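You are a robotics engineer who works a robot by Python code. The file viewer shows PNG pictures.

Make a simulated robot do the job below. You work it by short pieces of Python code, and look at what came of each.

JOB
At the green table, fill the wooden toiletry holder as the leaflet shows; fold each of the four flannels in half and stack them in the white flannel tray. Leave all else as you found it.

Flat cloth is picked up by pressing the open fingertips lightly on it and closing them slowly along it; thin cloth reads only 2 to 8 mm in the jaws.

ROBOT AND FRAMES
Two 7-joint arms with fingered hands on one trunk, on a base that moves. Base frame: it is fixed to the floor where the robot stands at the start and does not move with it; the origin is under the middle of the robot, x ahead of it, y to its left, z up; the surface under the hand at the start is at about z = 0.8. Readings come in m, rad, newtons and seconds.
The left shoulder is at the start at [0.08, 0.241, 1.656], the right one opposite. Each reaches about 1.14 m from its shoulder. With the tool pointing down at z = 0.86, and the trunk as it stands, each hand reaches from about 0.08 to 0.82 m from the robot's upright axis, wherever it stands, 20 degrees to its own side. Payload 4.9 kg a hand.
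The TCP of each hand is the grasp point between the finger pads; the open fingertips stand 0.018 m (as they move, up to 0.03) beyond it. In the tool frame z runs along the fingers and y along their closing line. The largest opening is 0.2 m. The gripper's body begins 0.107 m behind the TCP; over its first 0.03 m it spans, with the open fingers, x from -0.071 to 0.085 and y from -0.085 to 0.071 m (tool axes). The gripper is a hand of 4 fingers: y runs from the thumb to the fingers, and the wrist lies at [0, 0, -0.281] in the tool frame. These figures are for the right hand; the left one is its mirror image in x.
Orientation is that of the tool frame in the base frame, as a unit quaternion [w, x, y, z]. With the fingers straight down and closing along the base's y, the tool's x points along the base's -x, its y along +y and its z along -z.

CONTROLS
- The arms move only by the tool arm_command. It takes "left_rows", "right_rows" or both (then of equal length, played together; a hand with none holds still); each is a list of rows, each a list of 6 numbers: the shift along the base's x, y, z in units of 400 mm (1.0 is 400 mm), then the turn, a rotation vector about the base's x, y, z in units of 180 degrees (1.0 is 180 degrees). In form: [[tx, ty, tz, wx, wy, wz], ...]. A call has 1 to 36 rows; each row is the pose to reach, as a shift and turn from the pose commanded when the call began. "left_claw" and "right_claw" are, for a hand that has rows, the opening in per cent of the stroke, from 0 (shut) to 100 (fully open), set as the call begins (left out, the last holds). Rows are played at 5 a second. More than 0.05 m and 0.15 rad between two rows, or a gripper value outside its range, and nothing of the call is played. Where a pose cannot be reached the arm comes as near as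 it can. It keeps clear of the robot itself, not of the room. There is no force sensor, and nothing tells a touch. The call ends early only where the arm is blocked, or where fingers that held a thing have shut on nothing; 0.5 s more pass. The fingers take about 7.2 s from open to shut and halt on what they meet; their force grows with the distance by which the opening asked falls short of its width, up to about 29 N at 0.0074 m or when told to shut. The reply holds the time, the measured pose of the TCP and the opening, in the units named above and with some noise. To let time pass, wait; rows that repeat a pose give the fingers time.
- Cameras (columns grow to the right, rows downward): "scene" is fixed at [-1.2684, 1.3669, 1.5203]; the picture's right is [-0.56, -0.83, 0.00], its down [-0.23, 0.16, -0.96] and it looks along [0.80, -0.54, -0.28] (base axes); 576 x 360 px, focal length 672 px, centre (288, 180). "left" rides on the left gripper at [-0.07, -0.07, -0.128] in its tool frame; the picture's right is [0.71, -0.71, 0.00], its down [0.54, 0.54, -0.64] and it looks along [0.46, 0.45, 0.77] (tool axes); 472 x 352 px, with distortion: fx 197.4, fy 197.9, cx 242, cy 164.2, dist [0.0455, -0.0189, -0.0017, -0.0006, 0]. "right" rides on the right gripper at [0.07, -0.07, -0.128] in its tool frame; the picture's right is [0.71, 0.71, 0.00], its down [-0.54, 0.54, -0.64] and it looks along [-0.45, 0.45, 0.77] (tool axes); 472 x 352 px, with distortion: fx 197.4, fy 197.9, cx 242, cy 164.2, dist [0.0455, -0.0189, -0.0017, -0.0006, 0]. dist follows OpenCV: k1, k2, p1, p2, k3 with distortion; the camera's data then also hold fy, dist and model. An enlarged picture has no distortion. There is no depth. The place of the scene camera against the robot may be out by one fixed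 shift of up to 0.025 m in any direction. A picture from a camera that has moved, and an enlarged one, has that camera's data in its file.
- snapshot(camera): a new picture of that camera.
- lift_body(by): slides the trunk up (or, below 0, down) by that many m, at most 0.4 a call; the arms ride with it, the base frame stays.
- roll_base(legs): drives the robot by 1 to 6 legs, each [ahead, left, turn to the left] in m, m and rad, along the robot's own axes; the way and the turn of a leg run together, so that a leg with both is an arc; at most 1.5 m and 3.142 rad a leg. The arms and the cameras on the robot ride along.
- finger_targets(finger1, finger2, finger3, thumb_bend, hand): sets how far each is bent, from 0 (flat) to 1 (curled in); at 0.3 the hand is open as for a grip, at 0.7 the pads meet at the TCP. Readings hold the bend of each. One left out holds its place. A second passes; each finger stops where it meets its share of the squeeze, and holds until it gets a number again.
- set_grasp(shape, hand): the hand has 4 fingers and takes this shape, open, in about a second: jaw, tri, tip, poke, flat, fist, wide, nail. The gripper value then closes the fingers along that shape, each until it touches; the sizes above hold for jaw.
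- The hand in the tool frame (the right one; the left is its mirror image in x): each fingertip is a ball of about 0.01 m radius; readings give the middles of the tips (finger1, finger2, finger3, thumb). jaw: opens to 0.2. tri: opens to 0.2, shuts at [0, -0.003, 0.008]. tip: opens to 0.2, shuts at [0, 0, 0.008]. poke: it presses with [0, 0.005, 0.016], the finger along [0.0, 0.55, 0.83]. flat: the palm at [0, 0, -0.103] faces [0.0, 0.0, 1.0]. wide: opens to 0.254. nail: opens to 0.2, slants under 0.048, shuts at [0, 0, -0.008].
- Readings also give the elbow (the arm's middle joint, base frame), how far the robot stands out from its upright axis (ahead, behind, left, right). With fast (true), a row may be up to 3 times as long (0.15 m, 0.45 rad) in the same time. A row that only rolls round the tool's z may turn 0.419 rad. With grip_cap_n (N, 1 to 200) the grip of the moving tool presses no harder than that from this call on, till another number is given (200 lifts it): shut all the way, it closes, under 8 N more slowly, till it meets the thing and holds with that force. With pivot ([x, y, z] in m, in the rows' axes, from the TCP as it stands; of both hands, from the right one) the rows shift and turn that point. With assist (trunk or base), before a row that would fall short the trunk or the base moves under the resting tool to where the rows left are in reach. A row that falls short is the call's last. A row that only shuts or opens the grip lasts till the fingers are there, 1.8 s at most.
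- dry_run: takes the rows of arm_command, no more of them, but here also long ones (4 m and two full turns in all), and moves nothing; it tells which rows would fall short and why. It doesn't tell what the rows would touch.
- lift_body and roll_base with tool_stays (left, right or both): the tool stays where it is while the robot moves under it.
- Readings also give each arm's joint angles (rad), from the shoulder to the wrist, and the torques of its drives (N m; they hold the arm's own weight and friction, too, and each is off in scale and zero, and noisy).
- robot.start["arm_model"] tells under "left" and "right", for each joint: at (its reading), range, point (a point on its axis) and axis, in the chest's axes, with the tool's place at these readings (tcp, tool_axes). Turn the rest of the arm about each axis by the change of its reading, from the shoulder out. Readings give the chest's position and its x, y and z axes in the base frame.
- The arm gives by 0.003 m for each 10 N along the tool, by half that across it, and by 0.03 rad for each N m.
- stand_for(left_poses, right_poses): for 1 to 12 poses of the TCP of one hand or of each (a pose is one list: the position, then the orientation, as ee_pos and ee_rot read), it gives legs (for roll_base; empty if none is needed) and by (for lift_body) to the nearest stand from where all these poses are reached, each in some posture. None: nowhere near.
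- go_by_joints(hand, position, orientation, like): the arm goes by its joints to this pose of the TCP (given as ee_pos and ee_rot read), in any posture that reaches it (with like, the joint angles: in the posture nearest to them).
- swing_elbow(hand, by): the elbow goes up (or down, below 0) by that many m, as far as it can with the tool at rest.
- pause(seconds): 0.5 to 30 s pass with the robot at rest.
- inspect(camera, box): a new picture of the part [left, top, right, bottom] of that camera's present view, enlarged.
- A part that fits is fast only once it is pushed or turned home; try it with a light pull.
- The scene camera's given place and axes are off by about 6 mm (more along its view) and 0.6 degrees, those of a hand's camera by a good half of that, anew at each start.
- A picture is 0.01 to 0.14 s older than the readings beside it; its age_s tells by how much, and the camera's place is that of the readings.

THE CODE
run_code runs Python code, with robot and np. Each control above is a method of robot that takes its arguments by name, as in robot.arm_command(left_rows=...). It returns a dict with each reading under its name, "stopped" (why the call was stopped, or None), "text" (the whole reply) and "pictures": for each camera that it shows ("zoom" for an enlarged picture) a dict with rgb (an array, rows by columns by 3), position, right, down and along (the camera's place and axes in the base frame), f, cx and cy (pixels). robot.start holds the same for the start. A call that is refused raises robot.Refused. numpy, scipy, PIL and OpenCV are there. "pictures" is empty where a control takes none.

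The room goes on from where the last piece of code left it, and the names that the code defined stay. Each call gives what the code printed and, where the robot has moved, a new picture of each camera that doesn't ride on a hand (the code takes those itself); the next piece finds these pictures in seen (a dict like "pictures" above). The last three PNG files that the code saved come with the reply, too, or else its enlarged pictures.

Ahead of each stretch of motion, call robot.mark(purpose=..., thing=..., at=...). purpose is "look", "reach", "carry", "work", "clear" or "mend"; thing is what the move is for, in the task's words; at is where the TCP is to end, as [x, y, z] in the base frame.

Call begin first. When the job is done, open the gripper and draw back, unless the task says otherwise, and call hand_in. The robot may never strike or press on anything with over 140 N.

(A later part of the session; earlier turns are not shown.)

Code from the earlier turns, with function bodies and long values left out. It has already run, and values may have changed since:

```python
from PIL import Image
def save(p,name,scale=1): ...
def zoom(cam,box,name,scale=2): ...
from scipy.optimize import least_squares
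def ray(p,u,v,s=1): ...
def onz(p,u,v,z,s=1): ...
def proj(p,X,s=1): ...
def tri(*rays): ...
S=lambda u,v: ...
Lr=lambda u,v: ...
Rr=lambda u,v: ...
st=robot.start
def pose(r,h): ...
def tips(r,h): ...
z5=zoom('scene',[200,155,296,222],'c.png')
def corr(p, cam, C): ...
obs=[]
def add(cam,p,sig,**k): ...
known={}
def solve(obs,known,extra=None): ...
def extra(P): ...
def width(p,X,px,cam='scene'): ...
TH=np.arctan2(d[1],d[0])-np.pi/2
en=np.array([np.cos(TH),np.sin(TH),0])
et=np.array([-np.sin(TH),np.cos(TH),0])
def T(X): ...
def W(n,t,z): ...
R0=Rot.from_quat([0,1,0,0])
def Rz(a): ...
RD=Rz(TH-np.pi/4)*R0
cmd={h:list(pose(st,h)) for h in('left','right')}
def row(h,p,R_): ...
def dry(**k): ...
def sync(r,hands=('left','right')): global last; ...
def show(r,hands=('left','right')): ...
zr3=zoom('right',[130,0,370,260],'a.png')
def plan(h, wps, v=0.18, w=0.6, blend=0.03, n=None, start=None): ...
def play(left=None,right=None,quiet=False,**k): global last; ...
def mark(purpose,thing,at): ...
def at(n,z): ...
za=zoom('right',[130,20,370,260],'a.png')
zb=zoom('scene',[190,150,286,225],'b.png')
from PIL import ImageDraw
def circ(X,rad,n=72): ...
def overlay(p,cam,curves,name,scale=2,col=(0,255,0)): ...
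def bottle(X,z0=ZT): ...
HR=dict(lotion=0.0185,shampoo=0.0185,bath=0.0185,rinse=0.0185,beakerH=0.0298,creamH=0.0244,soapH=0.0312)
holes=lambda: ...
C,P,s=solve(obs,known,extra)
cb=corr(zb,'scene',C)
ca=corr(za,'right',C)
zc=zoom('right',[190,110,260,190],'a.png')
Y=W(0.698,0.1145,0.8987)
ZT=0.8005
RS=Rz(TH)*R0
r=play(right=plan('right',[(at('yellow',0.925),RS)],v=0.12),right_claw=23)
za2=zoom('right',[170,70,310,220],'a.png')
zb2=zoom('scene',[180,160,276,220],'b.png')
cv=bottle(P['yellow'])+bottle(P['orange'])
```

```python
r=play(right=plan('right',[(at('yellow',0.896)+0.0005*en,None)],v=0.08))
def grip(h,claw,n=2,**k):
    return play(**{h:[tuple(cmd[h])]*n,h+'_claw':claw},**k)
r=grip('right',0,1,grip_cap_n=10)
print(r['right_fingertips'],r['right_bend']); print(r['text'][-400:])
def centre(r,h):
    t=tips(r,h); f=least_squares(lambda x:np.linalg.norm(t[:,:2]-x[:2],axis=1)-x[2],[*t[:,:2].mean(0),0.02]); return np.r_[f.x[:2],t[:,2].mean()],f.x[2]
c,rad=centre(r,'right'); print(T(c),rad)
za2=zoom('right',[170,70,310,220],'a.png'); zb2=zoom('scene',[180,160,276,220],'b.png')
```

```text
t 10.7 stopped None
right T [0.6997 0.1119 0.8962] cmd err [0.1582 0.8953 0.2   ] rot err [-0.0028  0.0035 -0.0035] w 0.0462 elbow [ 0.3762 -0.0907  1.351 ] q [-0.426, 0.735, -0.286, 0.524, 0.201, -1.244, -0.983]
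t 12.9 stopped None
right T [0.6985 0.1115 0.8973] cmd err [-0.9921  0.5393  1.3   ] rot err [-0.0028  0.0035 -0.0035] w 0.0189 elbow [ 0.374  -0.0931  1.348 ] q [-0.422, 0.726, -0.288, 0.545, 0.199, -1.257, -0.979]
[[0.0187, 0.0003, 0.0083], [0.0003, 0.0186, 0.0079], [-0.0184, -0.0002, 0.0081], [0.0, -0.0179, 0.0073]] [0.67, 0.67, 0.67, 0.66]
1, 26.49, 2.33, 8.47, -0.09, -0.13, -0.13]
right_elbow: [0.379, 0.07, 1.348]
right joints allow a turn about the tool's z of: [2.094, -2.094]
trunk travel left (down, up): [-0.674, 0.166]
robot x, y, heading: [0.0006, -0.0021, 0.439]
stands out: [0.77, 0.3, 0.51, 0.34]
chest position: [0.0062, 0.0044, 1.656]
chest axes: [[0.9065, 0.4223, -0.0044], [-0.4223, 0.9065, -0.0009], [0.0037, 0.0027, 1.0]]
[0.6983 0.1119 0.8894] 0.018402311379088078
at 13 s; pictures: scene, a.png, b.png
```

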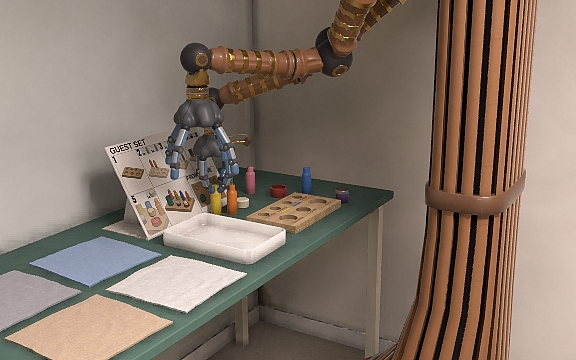

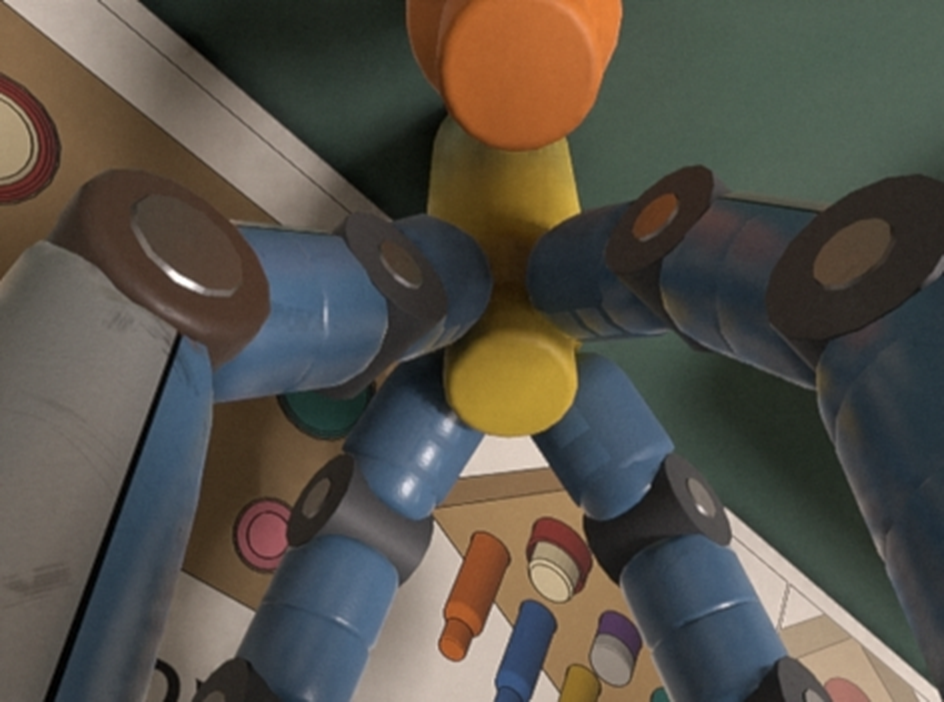

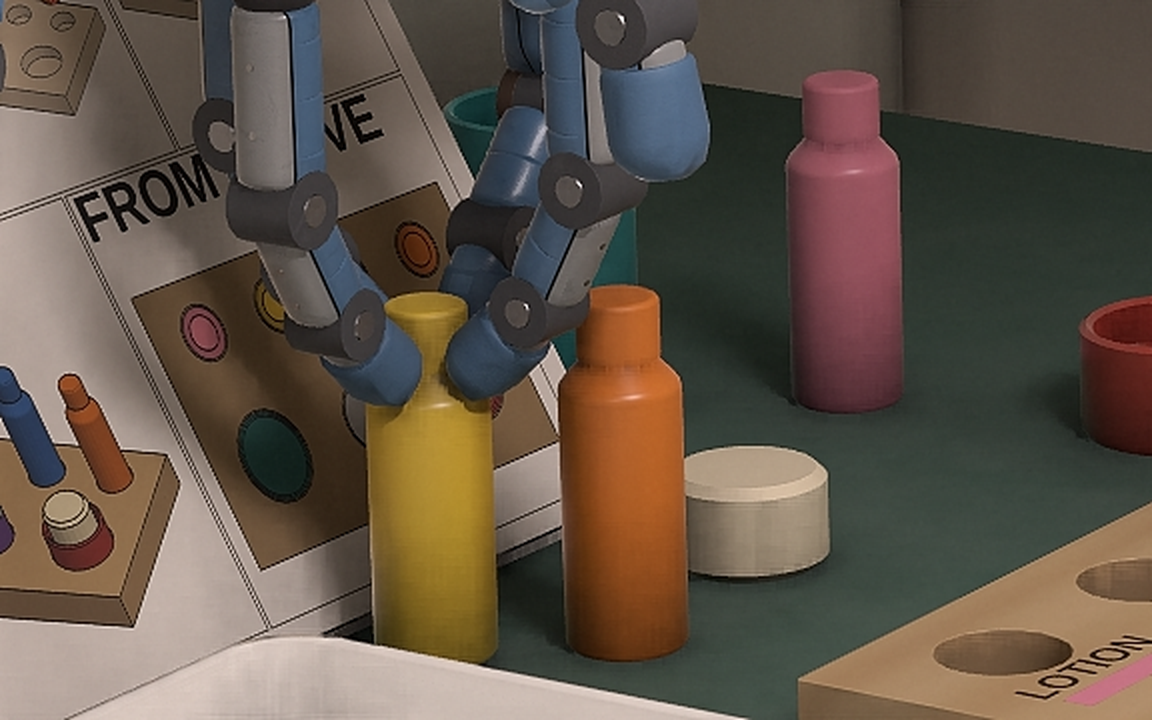

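```python
mark('carry','yellow bottle',at('shampoo',0.908))
r=play(right=plan('right',[(at('yellow',1.03),None),(at('shampoo',1.03)+0.03*en,None),(at('shampoo',0.98),None),(at('shampoo',0.927),None)],v=0.2))
def box_at(cam,p,X,w,h):
    u,v=proj(corr(p,cam,C),X)[0]; Wd,Hh=(576,360) if cam=='scene' else (472,352)
    l=min(max(u-w/2,0),Wd-w); t=min(max(v-h/2,0),Hh-h); return [float(l),float(t),float(l+w),float(t+h)]
SC=st['pictures']['scene']
def look(X,cv,hand='right',w=100,ws=96):
    p=robot.snapshot(camera=hand)['pictures'][hand]
    a=robot.inspect(camera=hand,box=box_at(hand,p,X,w,w*0.745))['pictures']['zoom']
    b=robot.inspect(camera='scene',box=box_at('scene',SC,X,ws,ws*0.625))['pictures']['zoom']
    overlay(a,hand,cv,'a.png');overlay(b,'scene',cv,'b.png'); return a,b
c,rad=centre(r,'right'); print(T(c),rad)
a,b=look(P['shampoo']+[0,0,0.02],bottle(c,c[2]-0.0894)+holes())
```

```text
t 16.3 stopped None
right T [0.5241 0.0231 0.928 ] cmd err [-1.0932  0.4963  1.    ] rot err [-0.0028  0.0035 -0.0035] w 0.0189 elbow [ 0.1736 -0.203   1.218 ] q [-0.234, 0.131, -0.339, 1.529, 0.044, -1.655, -0.986]
[0.5239 0.0234 0.9201] 0.01840231137908836
at 16 s; pictures: scene, a.png, b.png
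```

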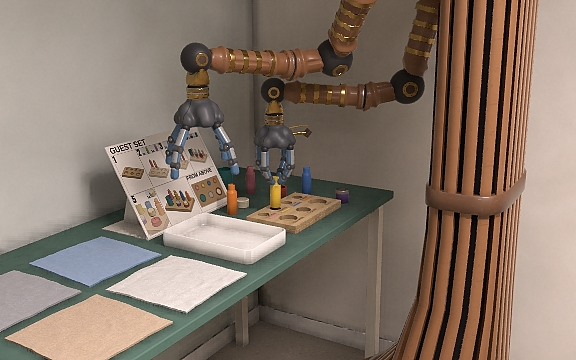

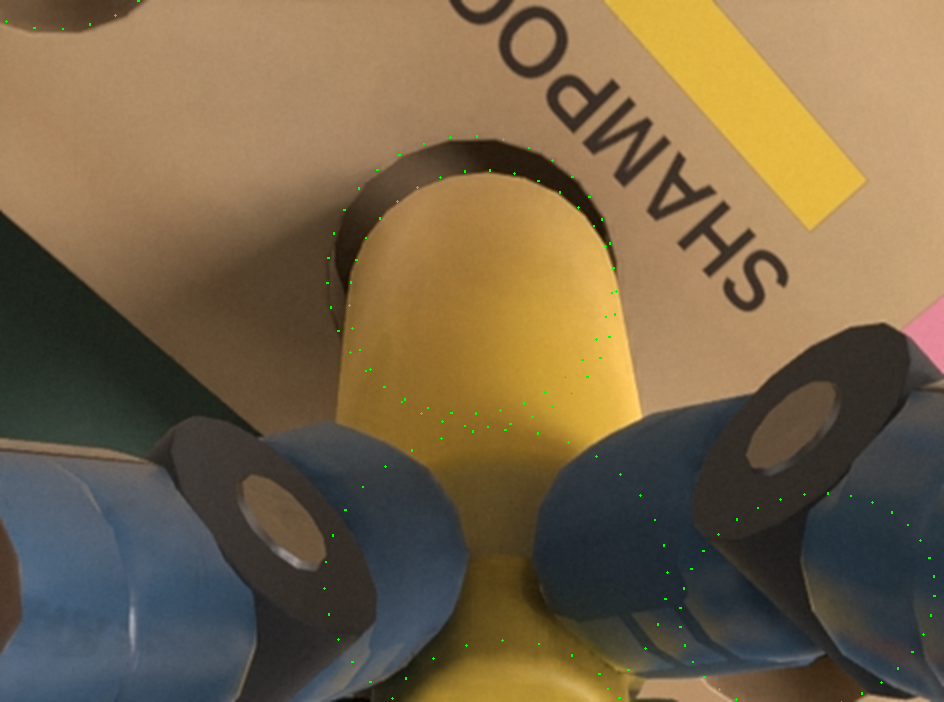

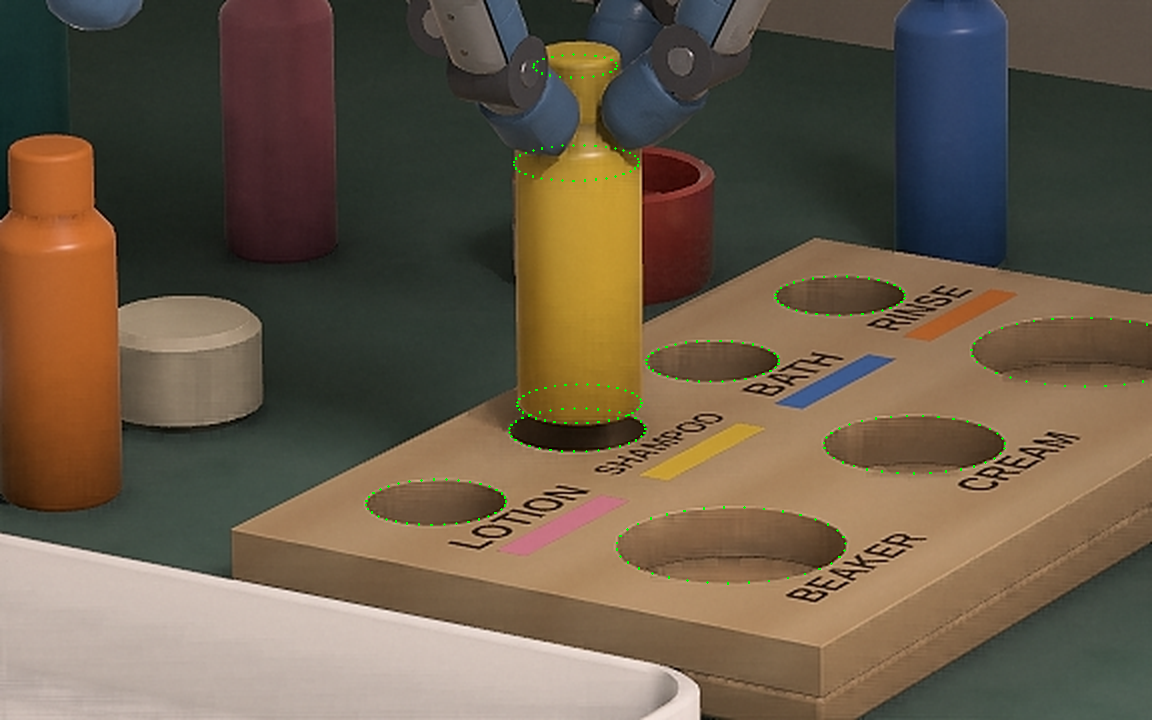

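```python
X=cmd['right'][0]+0.0005*en-0.0002*et; X[2]=0.908
r=play(right=plan('right',[(X,None)],v=0.04))
c,rad=centre(r,'right'); print(T(c),rad,r['right_joint torques'])
a,b=look(P['shampoo']+[0,0,0.02],bottle(c,c[2]-0.0894)+holes())
```

```text
t 17.4 stopped None
right T [0.5244 0.0225 0.909 ] cmd err [-1.3034  0.1252  1.    ] rot err [-0.0028  0.0035 -0.0035] w 0.0189 elbow [ 0.1745 -0.2034  1.218 ] q [-0.234, 0.134, -0.339, 1.48, 0.044, -1.609, -0.986]
[0.5242 0.0228 0.9011] 0.018402311379088224 [-0.63, 14.13, 1.88, 10.18, -0.18, -0.11, -0.2]
at 17 s; pictures: scene, a.png, b.png
```

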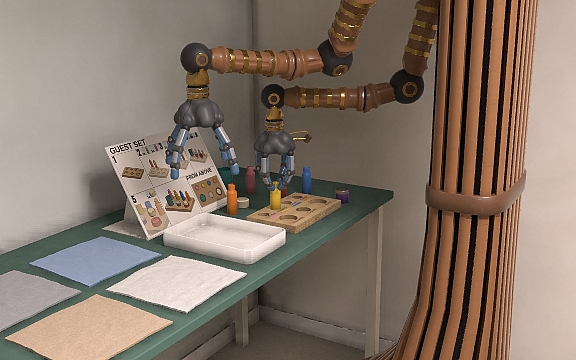

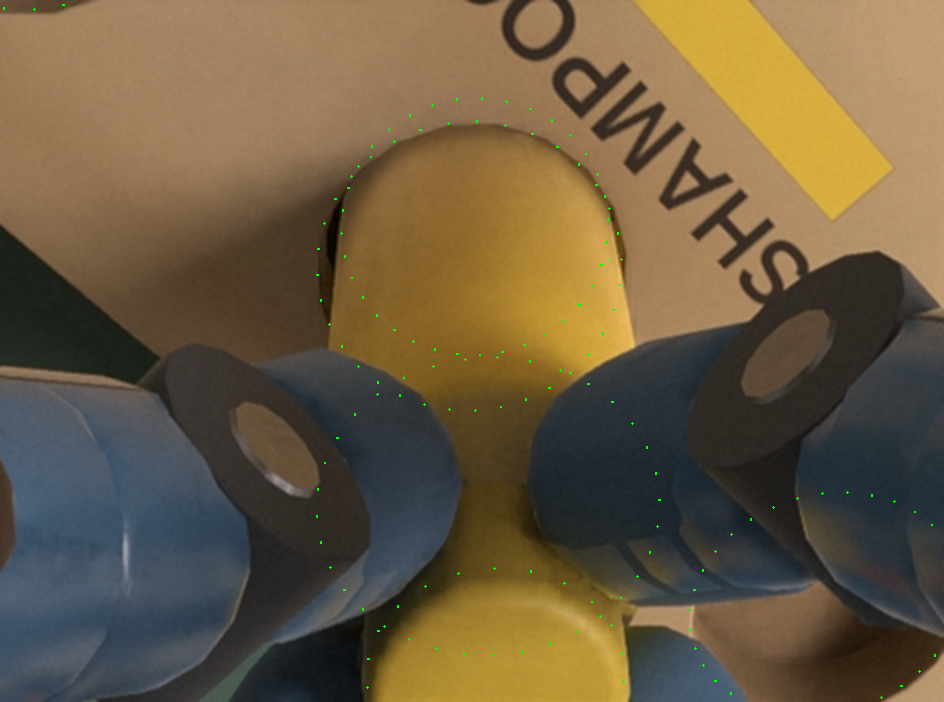

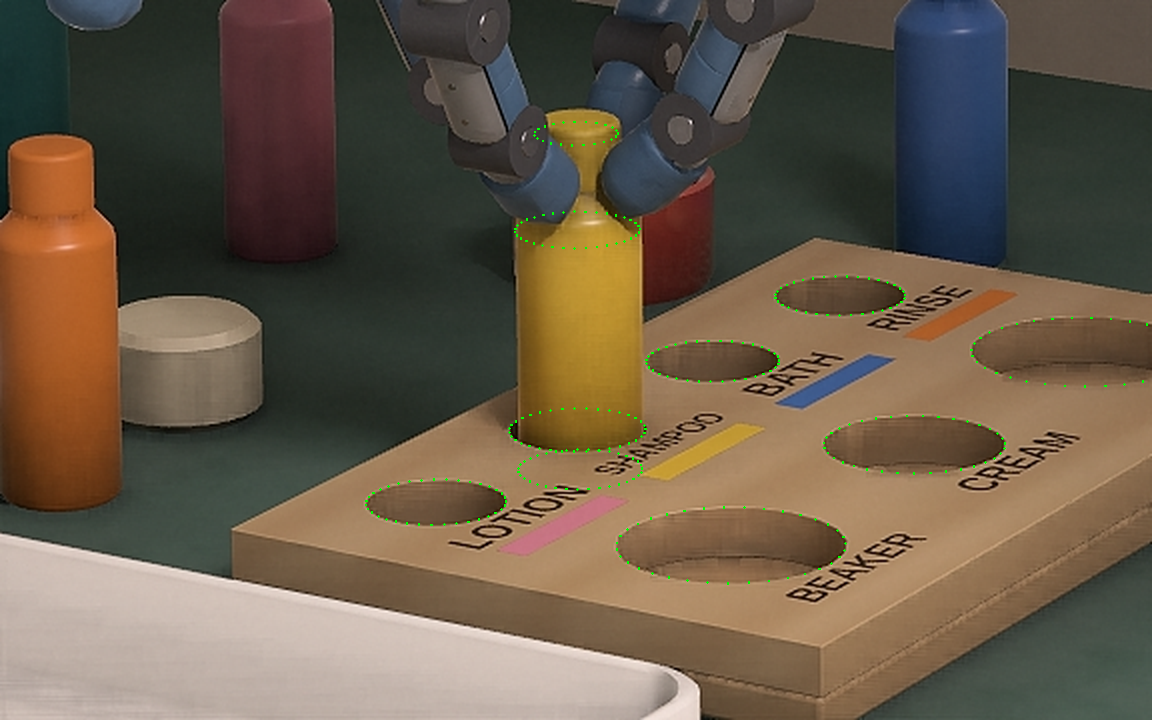

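```python
mark('clear','yellow bottle',cmd['right'][0]+[0,0,0.05])
r=grip('right',23,1)
mark('reach','pink bottle',at('pink',0.897))
r=play(right=plan('right',[(cmd['right'][0]+[0,0,0.065],None),(at('pink',0.97),RD),(at('pink',0.926),RD)],v=0.2))
a,b=look(P['pink']-[0,0,0.02],bottle(P['pink'])+[circ(P['beaker'],0.0285)],w=140)
zs=zoom('scene',[240,165,336,225],'c.png')
```

```text
t 18.7 stopped None
right T [0.5245 0.0225 0.9093] cmd err [-1.2124  0.0839  1.3   ] rot err [-0.0028  0.0035 -0.0035] w 0.0453 elbow [ 0.1745 -0.2034  1.218 ] q [-0.234, 0.133, -0.339, 1.482, 0.044, -1.609, -0.986]
t 21.4 stopped None
right T [ 0.7365 -0.146   0.9262] cmd err [-0.4053 -0.1131  0.2   ] rot err [-0.002   0.0004  0.001 ] w 0.0458 elbow [ 0.3293 -0.2155  1.282 ] q [-0.072, 0.494, -0.113, 1.005, 0.052, -1.496, -0.609]
at 21 s; pictures: scene, a.png, b.png, c.png
```

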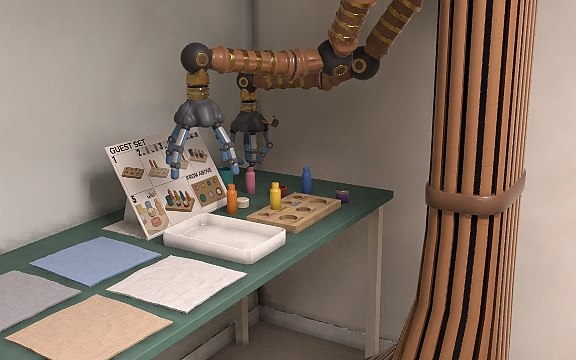

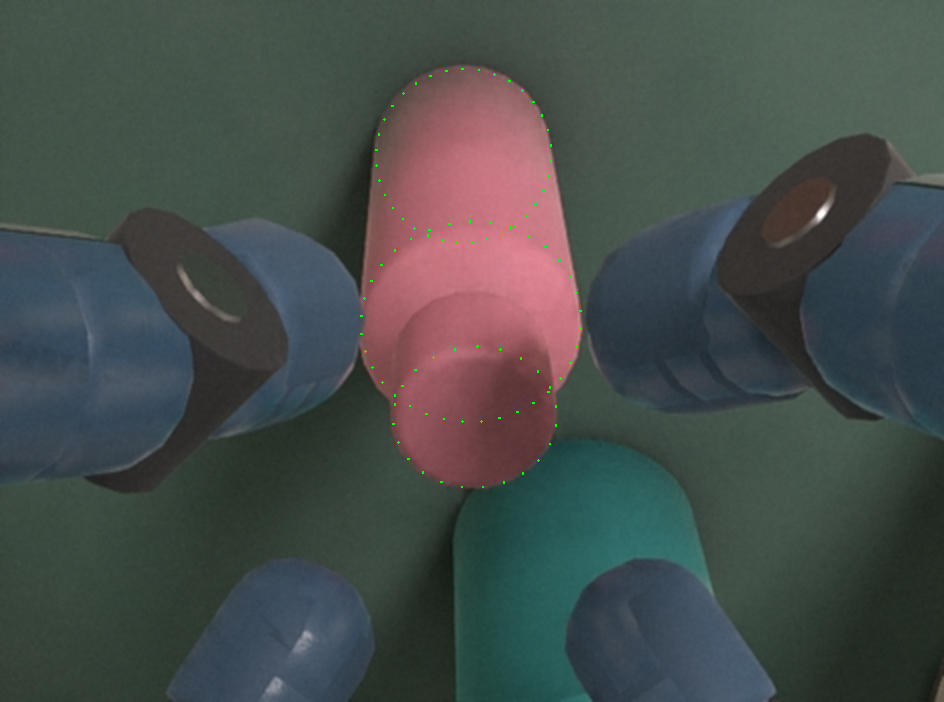

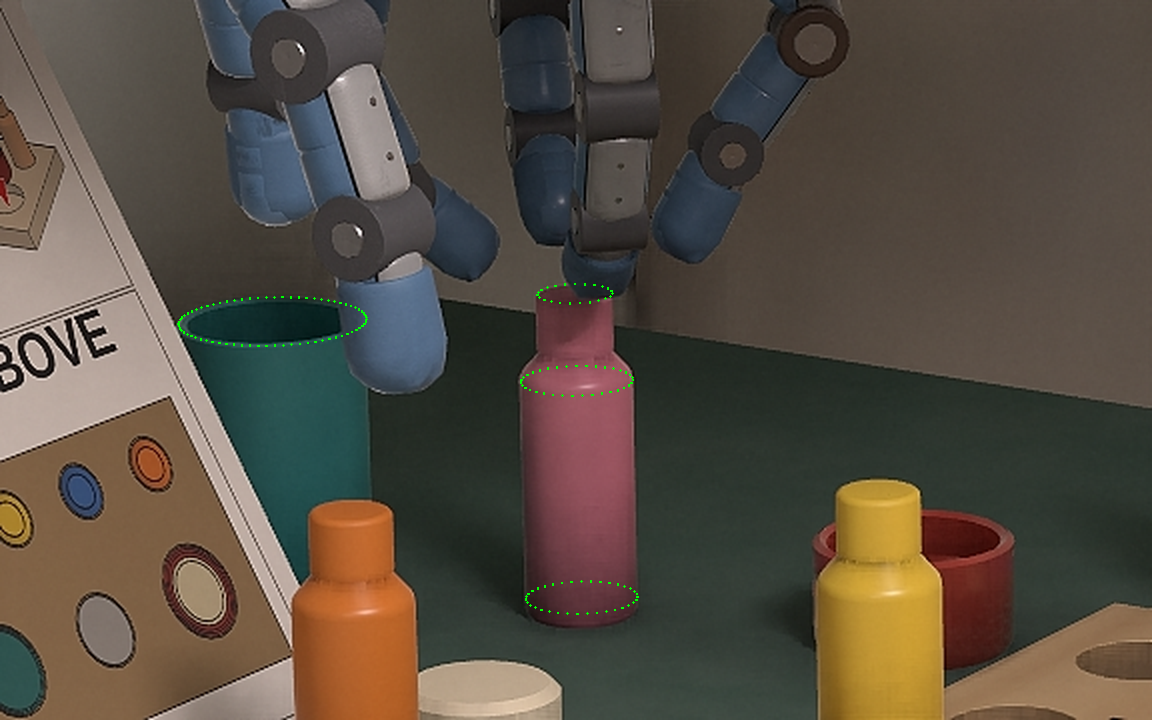

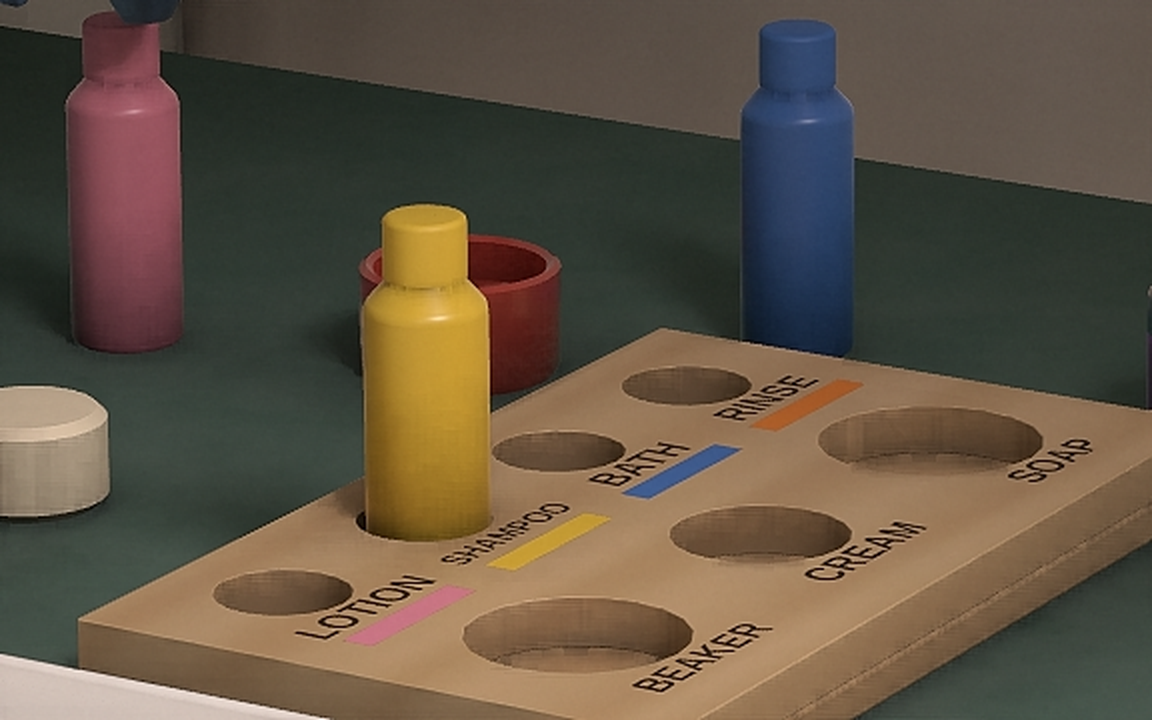

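```python
a_pink,b_pink=a,b
def pick(n,z,cap=10,off=0.0005):
    r=play(right=plan('right',[(at(n,z)+off*en,None)],v=0.08),quiet=True)
    r=grip('right',0,1,grip_cap_n=cap)
    c,rad=centre(r,'right'); print('centre',T(c),rad); return r
r=pick('pink',0.8965)
assert 0.015<r['right_grip_width']<0.025
mark('carry','pink bottle',at('lotion',0.908))
H=at('lotion',0.927)+0.0008*en
r=play(right=plan('right',[(at('pink',1.02),None),(at('lotion',1.035)+0.02*en,None),(H+[0,0,0.06],None),(H,None)],v=0.2))
c,rad=centre(r,'right'); print(T(c),rad)
a,b=look(P['lotion']+[0,0,0.02],bottle(c,c[2]-0.0894)+holes())
```

```text
t 24.4 stopped None
right T [ 0.7368 -0.1458  0.8968] cmd err [-0.5991  0.0773  0.3   ] rot err [-0.002   0.0004  0.001 ] w 0.0187 elbow [ 0.3369 -0.2135  1.287 ] q [-0.077, 0.513, -0.113, 0.902, 0.054, -1.408, -0.611]
centre [ 0.7377 -0.146   0.8889] 0.018323648007525808
t 28.0 stopped None
right T [0.5252 0.093  0.9274] cmd err [-0.92    0.5479  0.4   ] rot err [-0.0023 -0.0016  0.001 ] w 0.0189 elbow [ 0.202  -0.1719  1.229 ] q [-0.431, 0.223, -0.26, 1.41, 0.054, -1.625, -0.089]
[0.5262 0.0927 0.9199] 0.018268792467384186
at 28 s; pictures: scene, a.png, b.png
```

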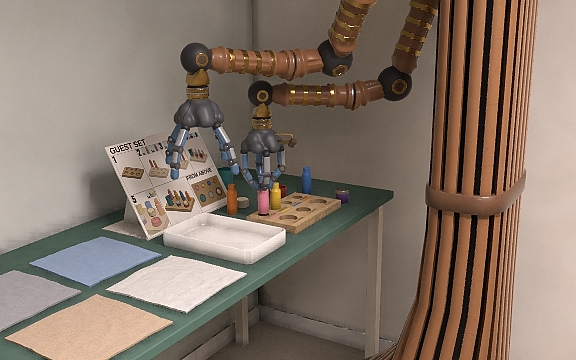

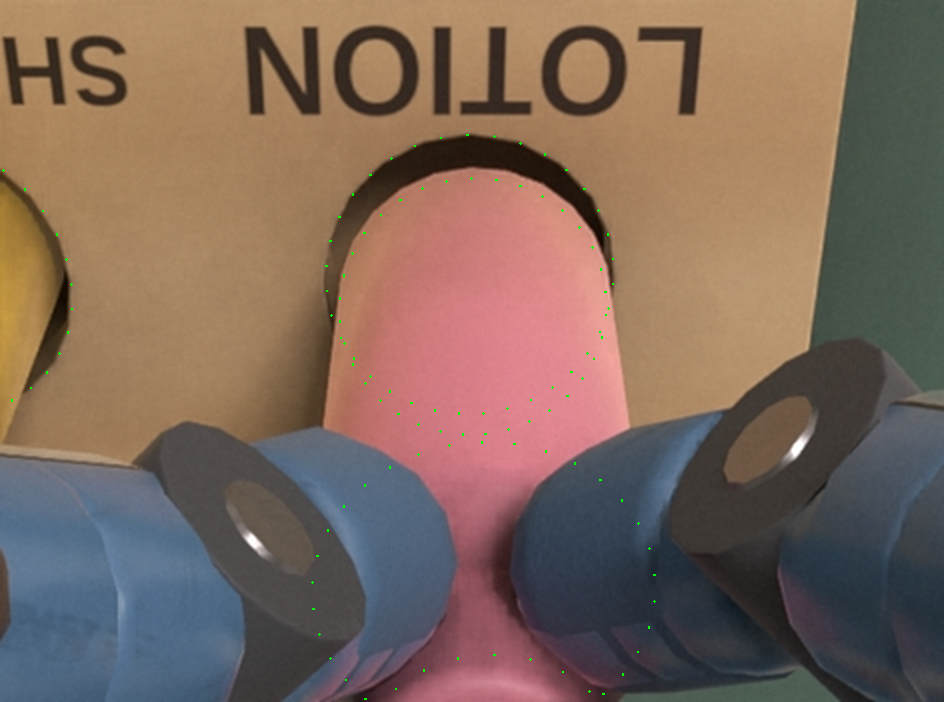

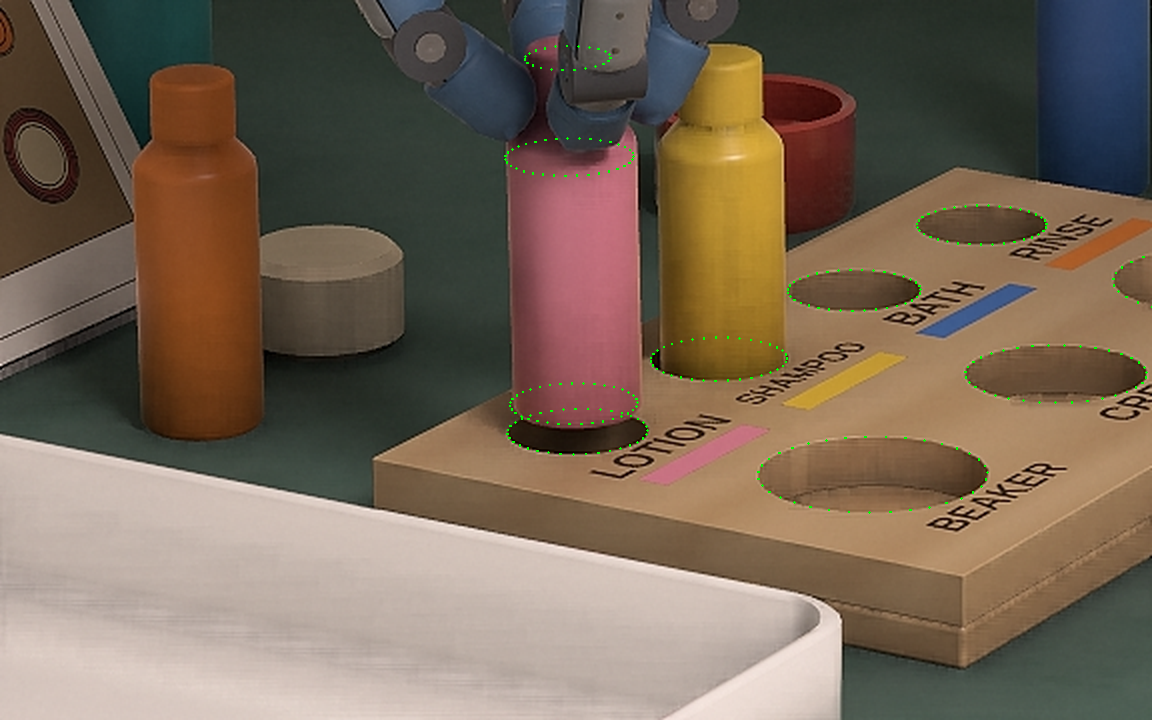

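```python
def lower(z,dn=0,dt=0,v=0.04):
    X=cmd['right'][0]+dn*en+dt*et; X[2]=z
    r=play(right=plan('right',[(X,None)],v=v)); c,rad=centre(r,'right'); print('centre',T(c),rad,r['right_joint torques'])
    assert not r['stopped'] and r['right_ee_pos'][2]-z<0.0022
    return r
r=lower(0.908,0,-0.0003)
mark('clear','pink bottle',cmd['right'][0]+[0,0,0.05])
r=grip('right',23,1)
mark('reach','orange bottle',at('orange',0.897))
r=play(right=plan('right',[(cmd['right'][0]+[0,0,0.05],None),(at('orange',0.958),RD),(at('orange',0.926),RD)],v=0.18))
a,b=look(P['orange']-[0,0,0.02],bottle(P['orange'])+[circ(P['soap'],0.0213)],w=140)
zs=zoom('scene',[230,165,326,225],'c.png')
```

```text
t 29.2 stopped None
right T [0.5253 0.0929 0.9086] cmd err [-0.829   0.8065  0.6   ] rot err [-0.0043 -0.0013  0.001 ] w 0.0189 elbow [ 0.2037 -0.1705  1.229 ] q [-0.433, 0.225, -0.262, 1.361, 0.054, -1.58, -0.089]
centre [0.5263 0.0927 0.9011] 0.018268575908850643 [-0.85, 16.29, 1.92, 9.97, -0.09, -0.15, -0.13]
t 30.5 stopped None
right T [0.5254 0.0929 0.9089] cmd err [-0.7379  0.7652  0.9   ] rot err [-0.0023 -0.0016  0.001 ] w 0.0451 elbow [ 0.2033 -0.1715  1.229 ] q [-0.433, 0.225, -0.262, 1.361, 0.054, -1.58, -0.089]
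t 32.5 stopped None
right T [0.6605 0.0736 0.9265] cmd err [-0.6542  0.341   0.5   ] rot err [-0.0039  0.0007  0.001 ] w 0.0454 elbow [ 0.3082 -0.1411  1.281 ] q [-0.368, 0.49, -0.218, 1.018, 0.099, -1.497, -0.223]
at 33 s; pictures: scene, a.png, b.png, c.png
```

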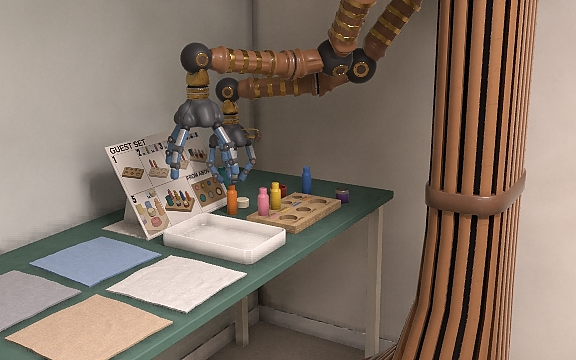

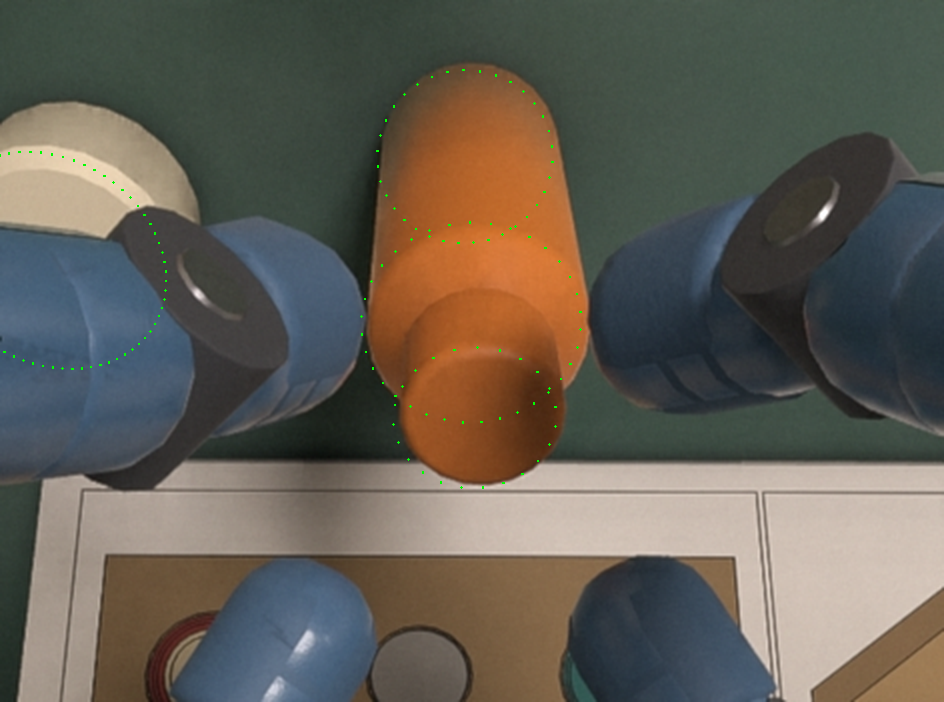

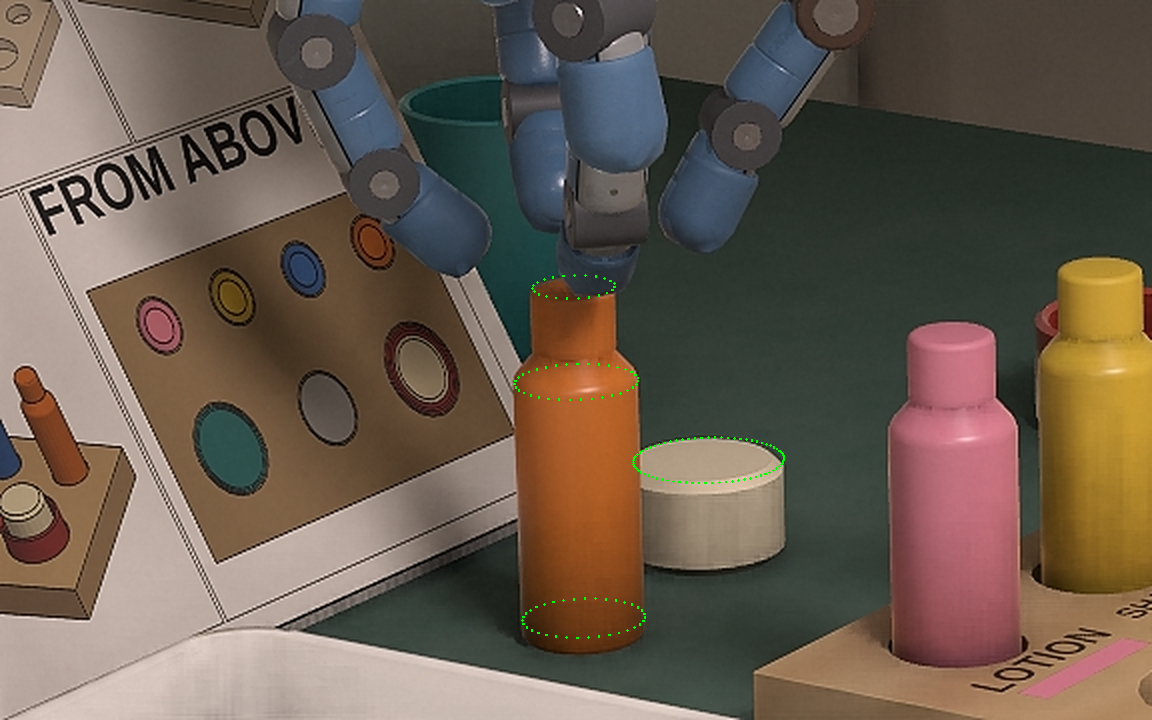

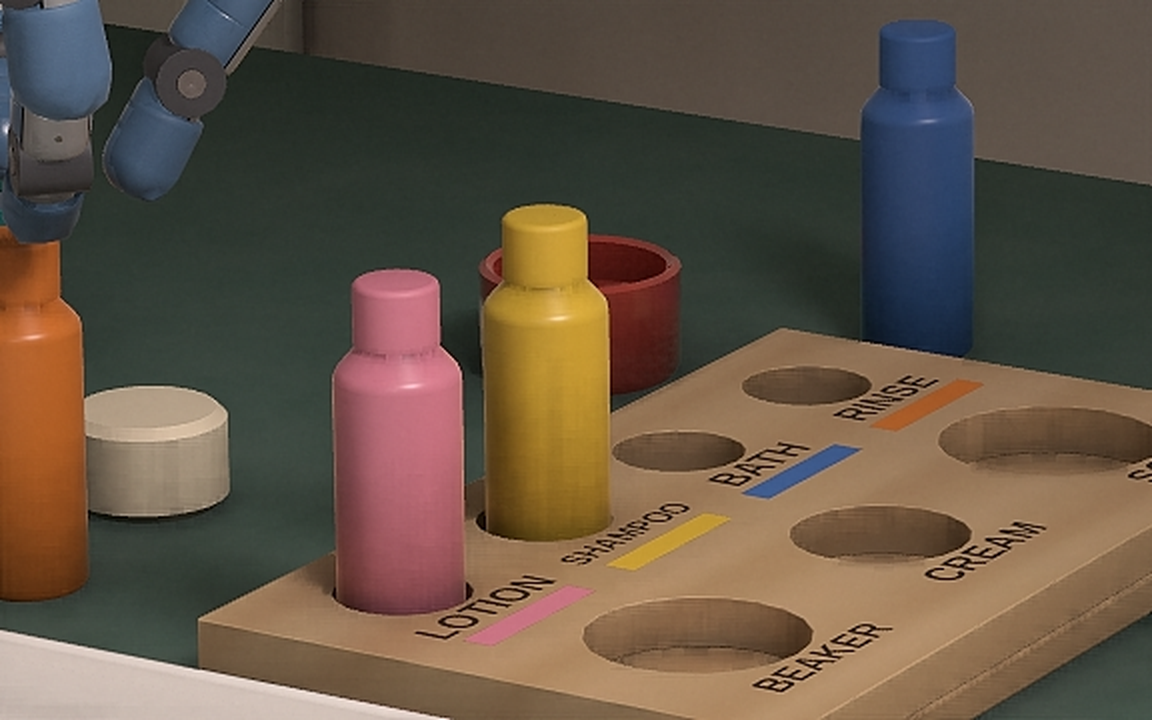

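```python
P['orange']=P['orange']+0.001*et-0.0004*en
r=pick('orange',0.8965)
assert 0.015<r['right_grip_width']<0.025
mark('carry','orange bottle',at('rinse',0.908))
H=at('rinse',0.927)+0.0006*en-0.0003*et
r=play(right=plan('right',[(at('orange',0.98),None),(H+[0,0,0.06],None),(H,None)],v=0.2))
c,rad=centre(r,'right'); print(T(c),rad)
a,b=look(P['rinse']+[0,0,0.02],bottle(c,c[2]-0.0894)+holes())
```

```text
t 35.4 stopped None
right T [0.6607 0.075  0.8968] cmd err [-0.5393  0.781   0.3   ] rot err [-0.0023 -0.0016  0.001 ] w 0.0184 elbow [ 0.3143 -0.1351  1.286 ] q [-0.379, 0.511, -0.218, 0.911, 0.105, -1.41, -0.223]
centre [0.6599 0.075  0.8887] 0.018640445817459536
t 38.1 stopped None
right T [ 0.5238 -0.118   0.9279] cmd err [-1.4106 -0.1084  0.9   ] rot err [-0.002   0.0004  0.001 ] w 0.0181 elbow [ 0.1209 -0.2296  1.209 ] q [-0.124, -0.003, -0.14, 1.677, -0.003, -1.674, -0.513]
[ 0.523  -0.1179  0.9197] 0.0186842258363562
at 38 s; pictures: scene, a.png, b.png
```

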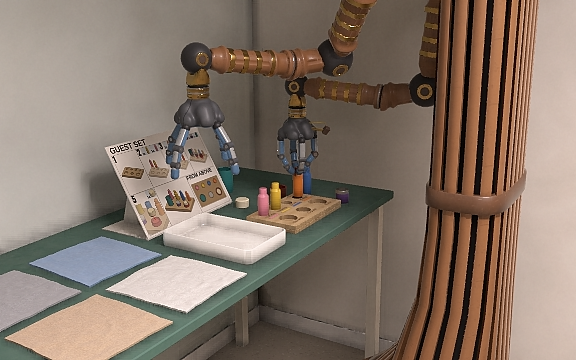

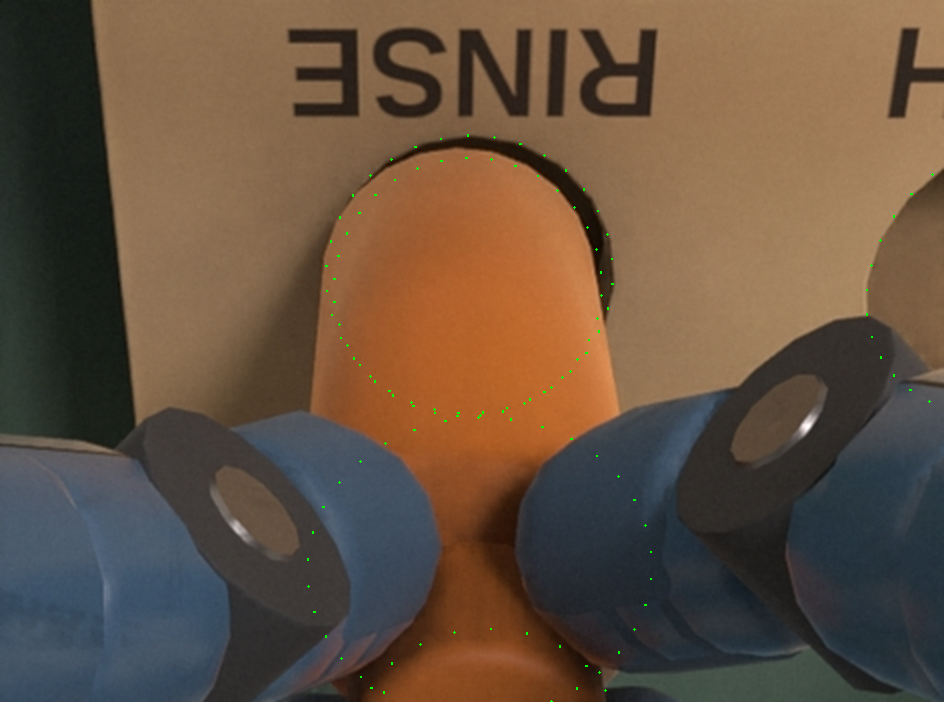

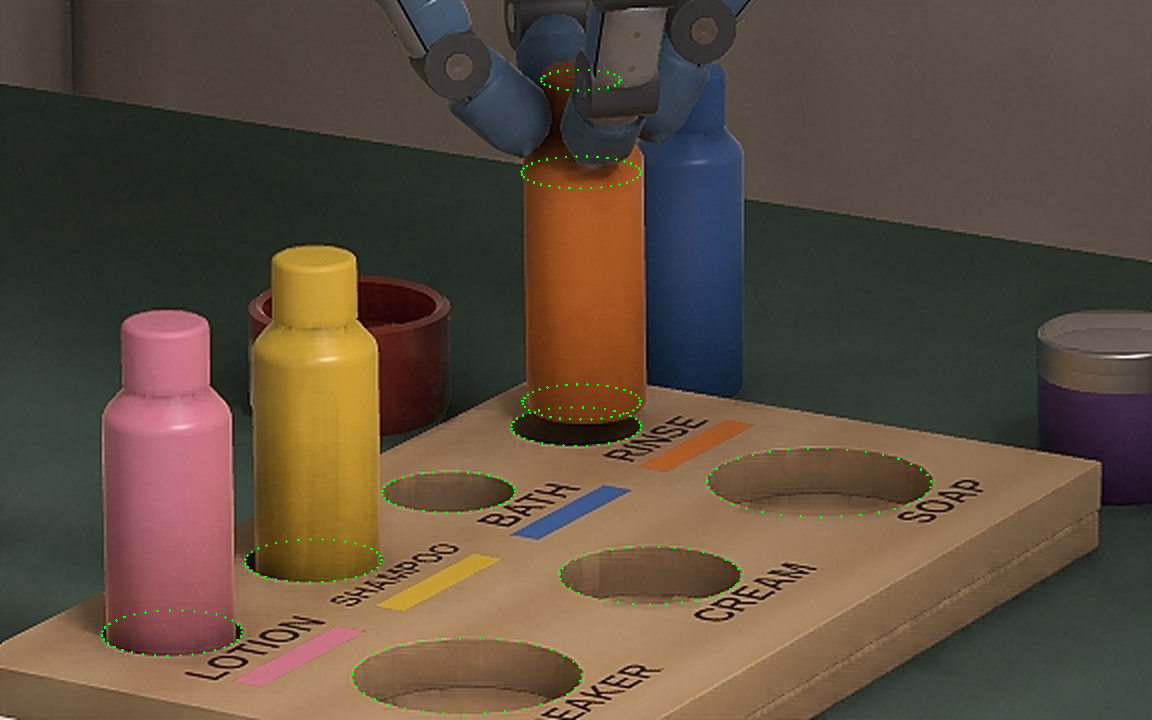

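```python
def lower(z,dn=0,dt=0,v=0.04,tol=0.0022):
    X=cmd['right'][0]+dn*en+dt*et; X0=X-[0,0,0.001]; X=X.copy(); X[2]=z
    tr=[(X0,cmd['right'][1])] if np.hypot(dn,dt)>0.0008 else []
    tr+=plan('right',[(X,None)],v=v,start=tr[-1] if tr else None)
    r=play(right=tr); c,rad=centre(r,'right'); print('centre',T(c),rad,r['right_joint torques'])
    assert not r['stopped'] and r['right_ee_pos'][2]-z<tol
    return r
r=lower(0.908,0.0024,0.0014)
a,b=look(P['rinse']+[0,0,0.02],holes())
```

```text
t 39.5 stopped None
right T [ 0.5271 -0.1165  0.9091] cmd err [-0.5087 -0.0431  1.1   ] rot err [-0.002   0.0004  0.001 ] w 0.0179 elbow [ 0.1244 -0.229   1.209 ] q [-0.126, 0.005, -0.141, 1.623, -0.002, -1.627, -0.511]
centre [ 0.5263 -0.1164  0.9009] 0.0186842258363562 [-0.73, 12.08, 1.32, 9.85, 0.01, -0.14, -0.22]
at 39 s; pictures: scene, a.png, b.png
```

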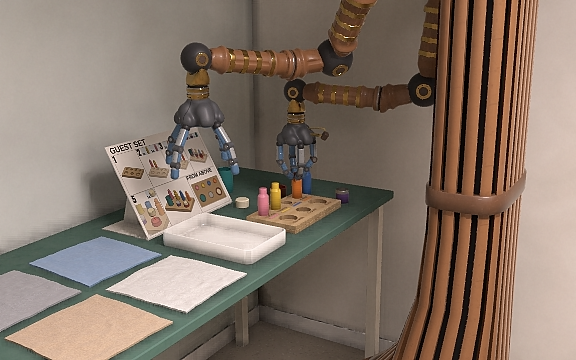

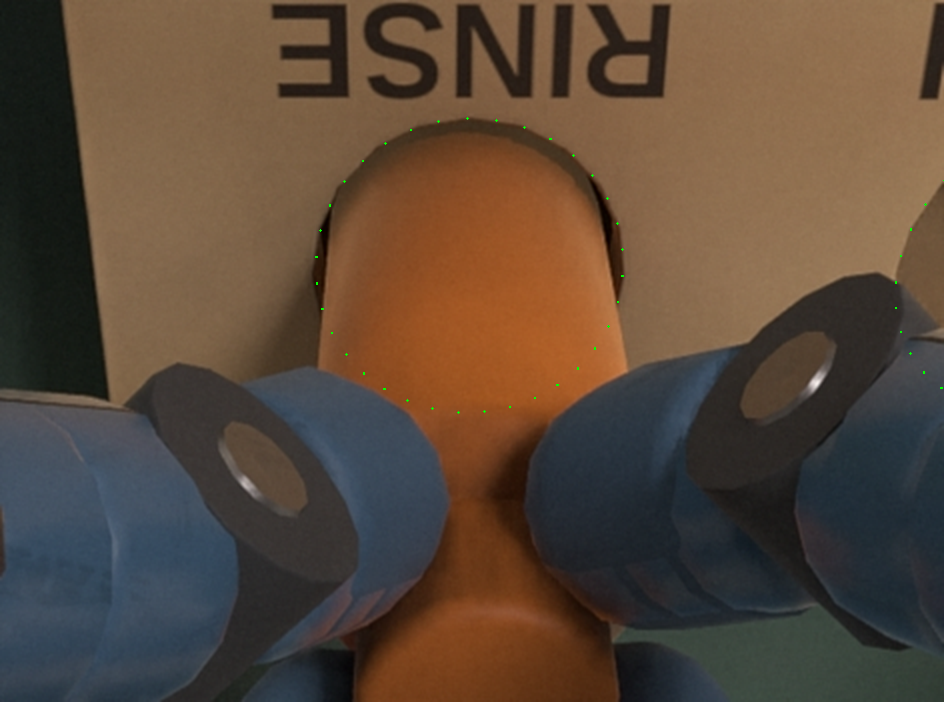

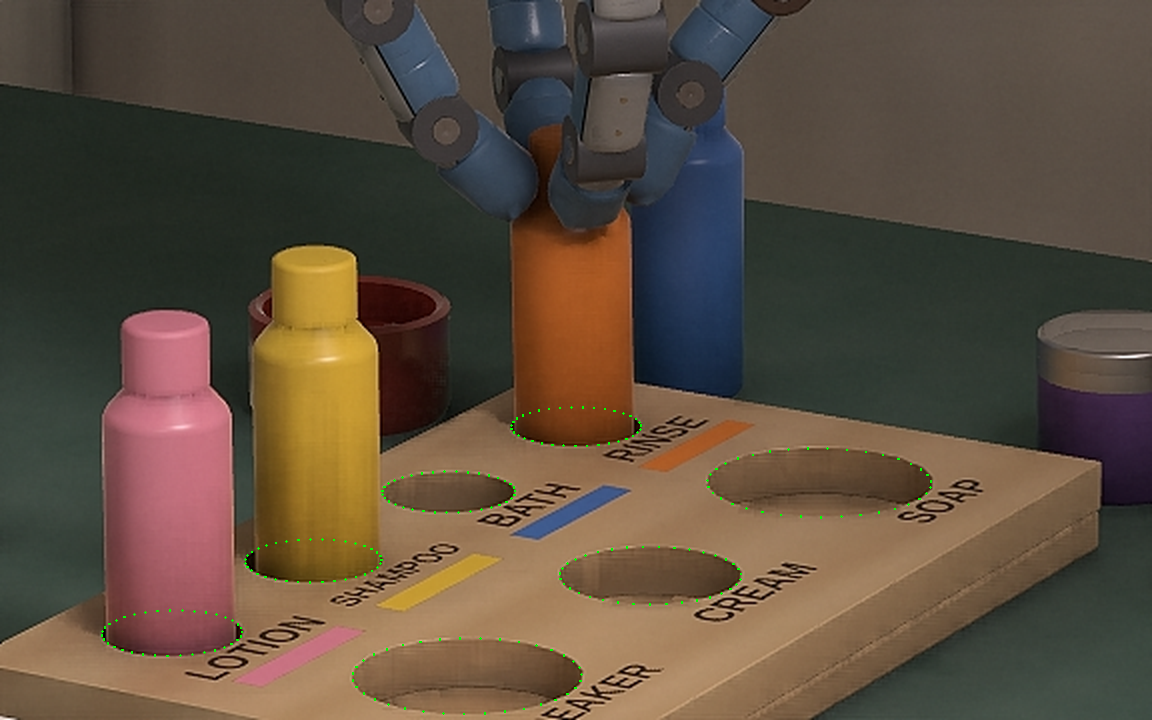

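```python
mark('clear','orange bottle',cmd['right'][0]+[0,0,0.05])
r=grip('right',23,1)
mark('reach','blue bottle',at('blue',0.897))
r=play(right=plan('right',[(cmd['right'][0]+[0,0,0.05],None),(at('blue',0.958),RD),(at('blue',0.926),RD)],v=0.18))
a,b=look(P['blue']-[0,0,0.02],bottle(P['blue'])+[circ(P['dish'],0.03)],w=140)
```

```text
t 40.8 stopped None
right T [ 0.5268 -0.1161  0.9087] cmd err [-0.7901  0.3045  0.7   ] rot err [-0.002   0.0004  0.001 ] w 0.0442 elbow [ 0.1244 -0.229   1.209 ] q [-0.126, 0.005, -0.141, 1.623, -0.002, -1.625, -0.511]
t 42.9 stopped None
right T [ 0.5543 -0.2367  0.9271] cmd err [-1.367   0.0943  1.1   ] rot err [-0.002   0.0004  0.001 ] w 0.0445 elbow [ 0.136  -0.2397  1.21  ] q [0.01, 0.026, -0.01, 1.642, -0.002, -1.669, -0.777]
at 43 s; pictures: scene, a.png, b.png
```

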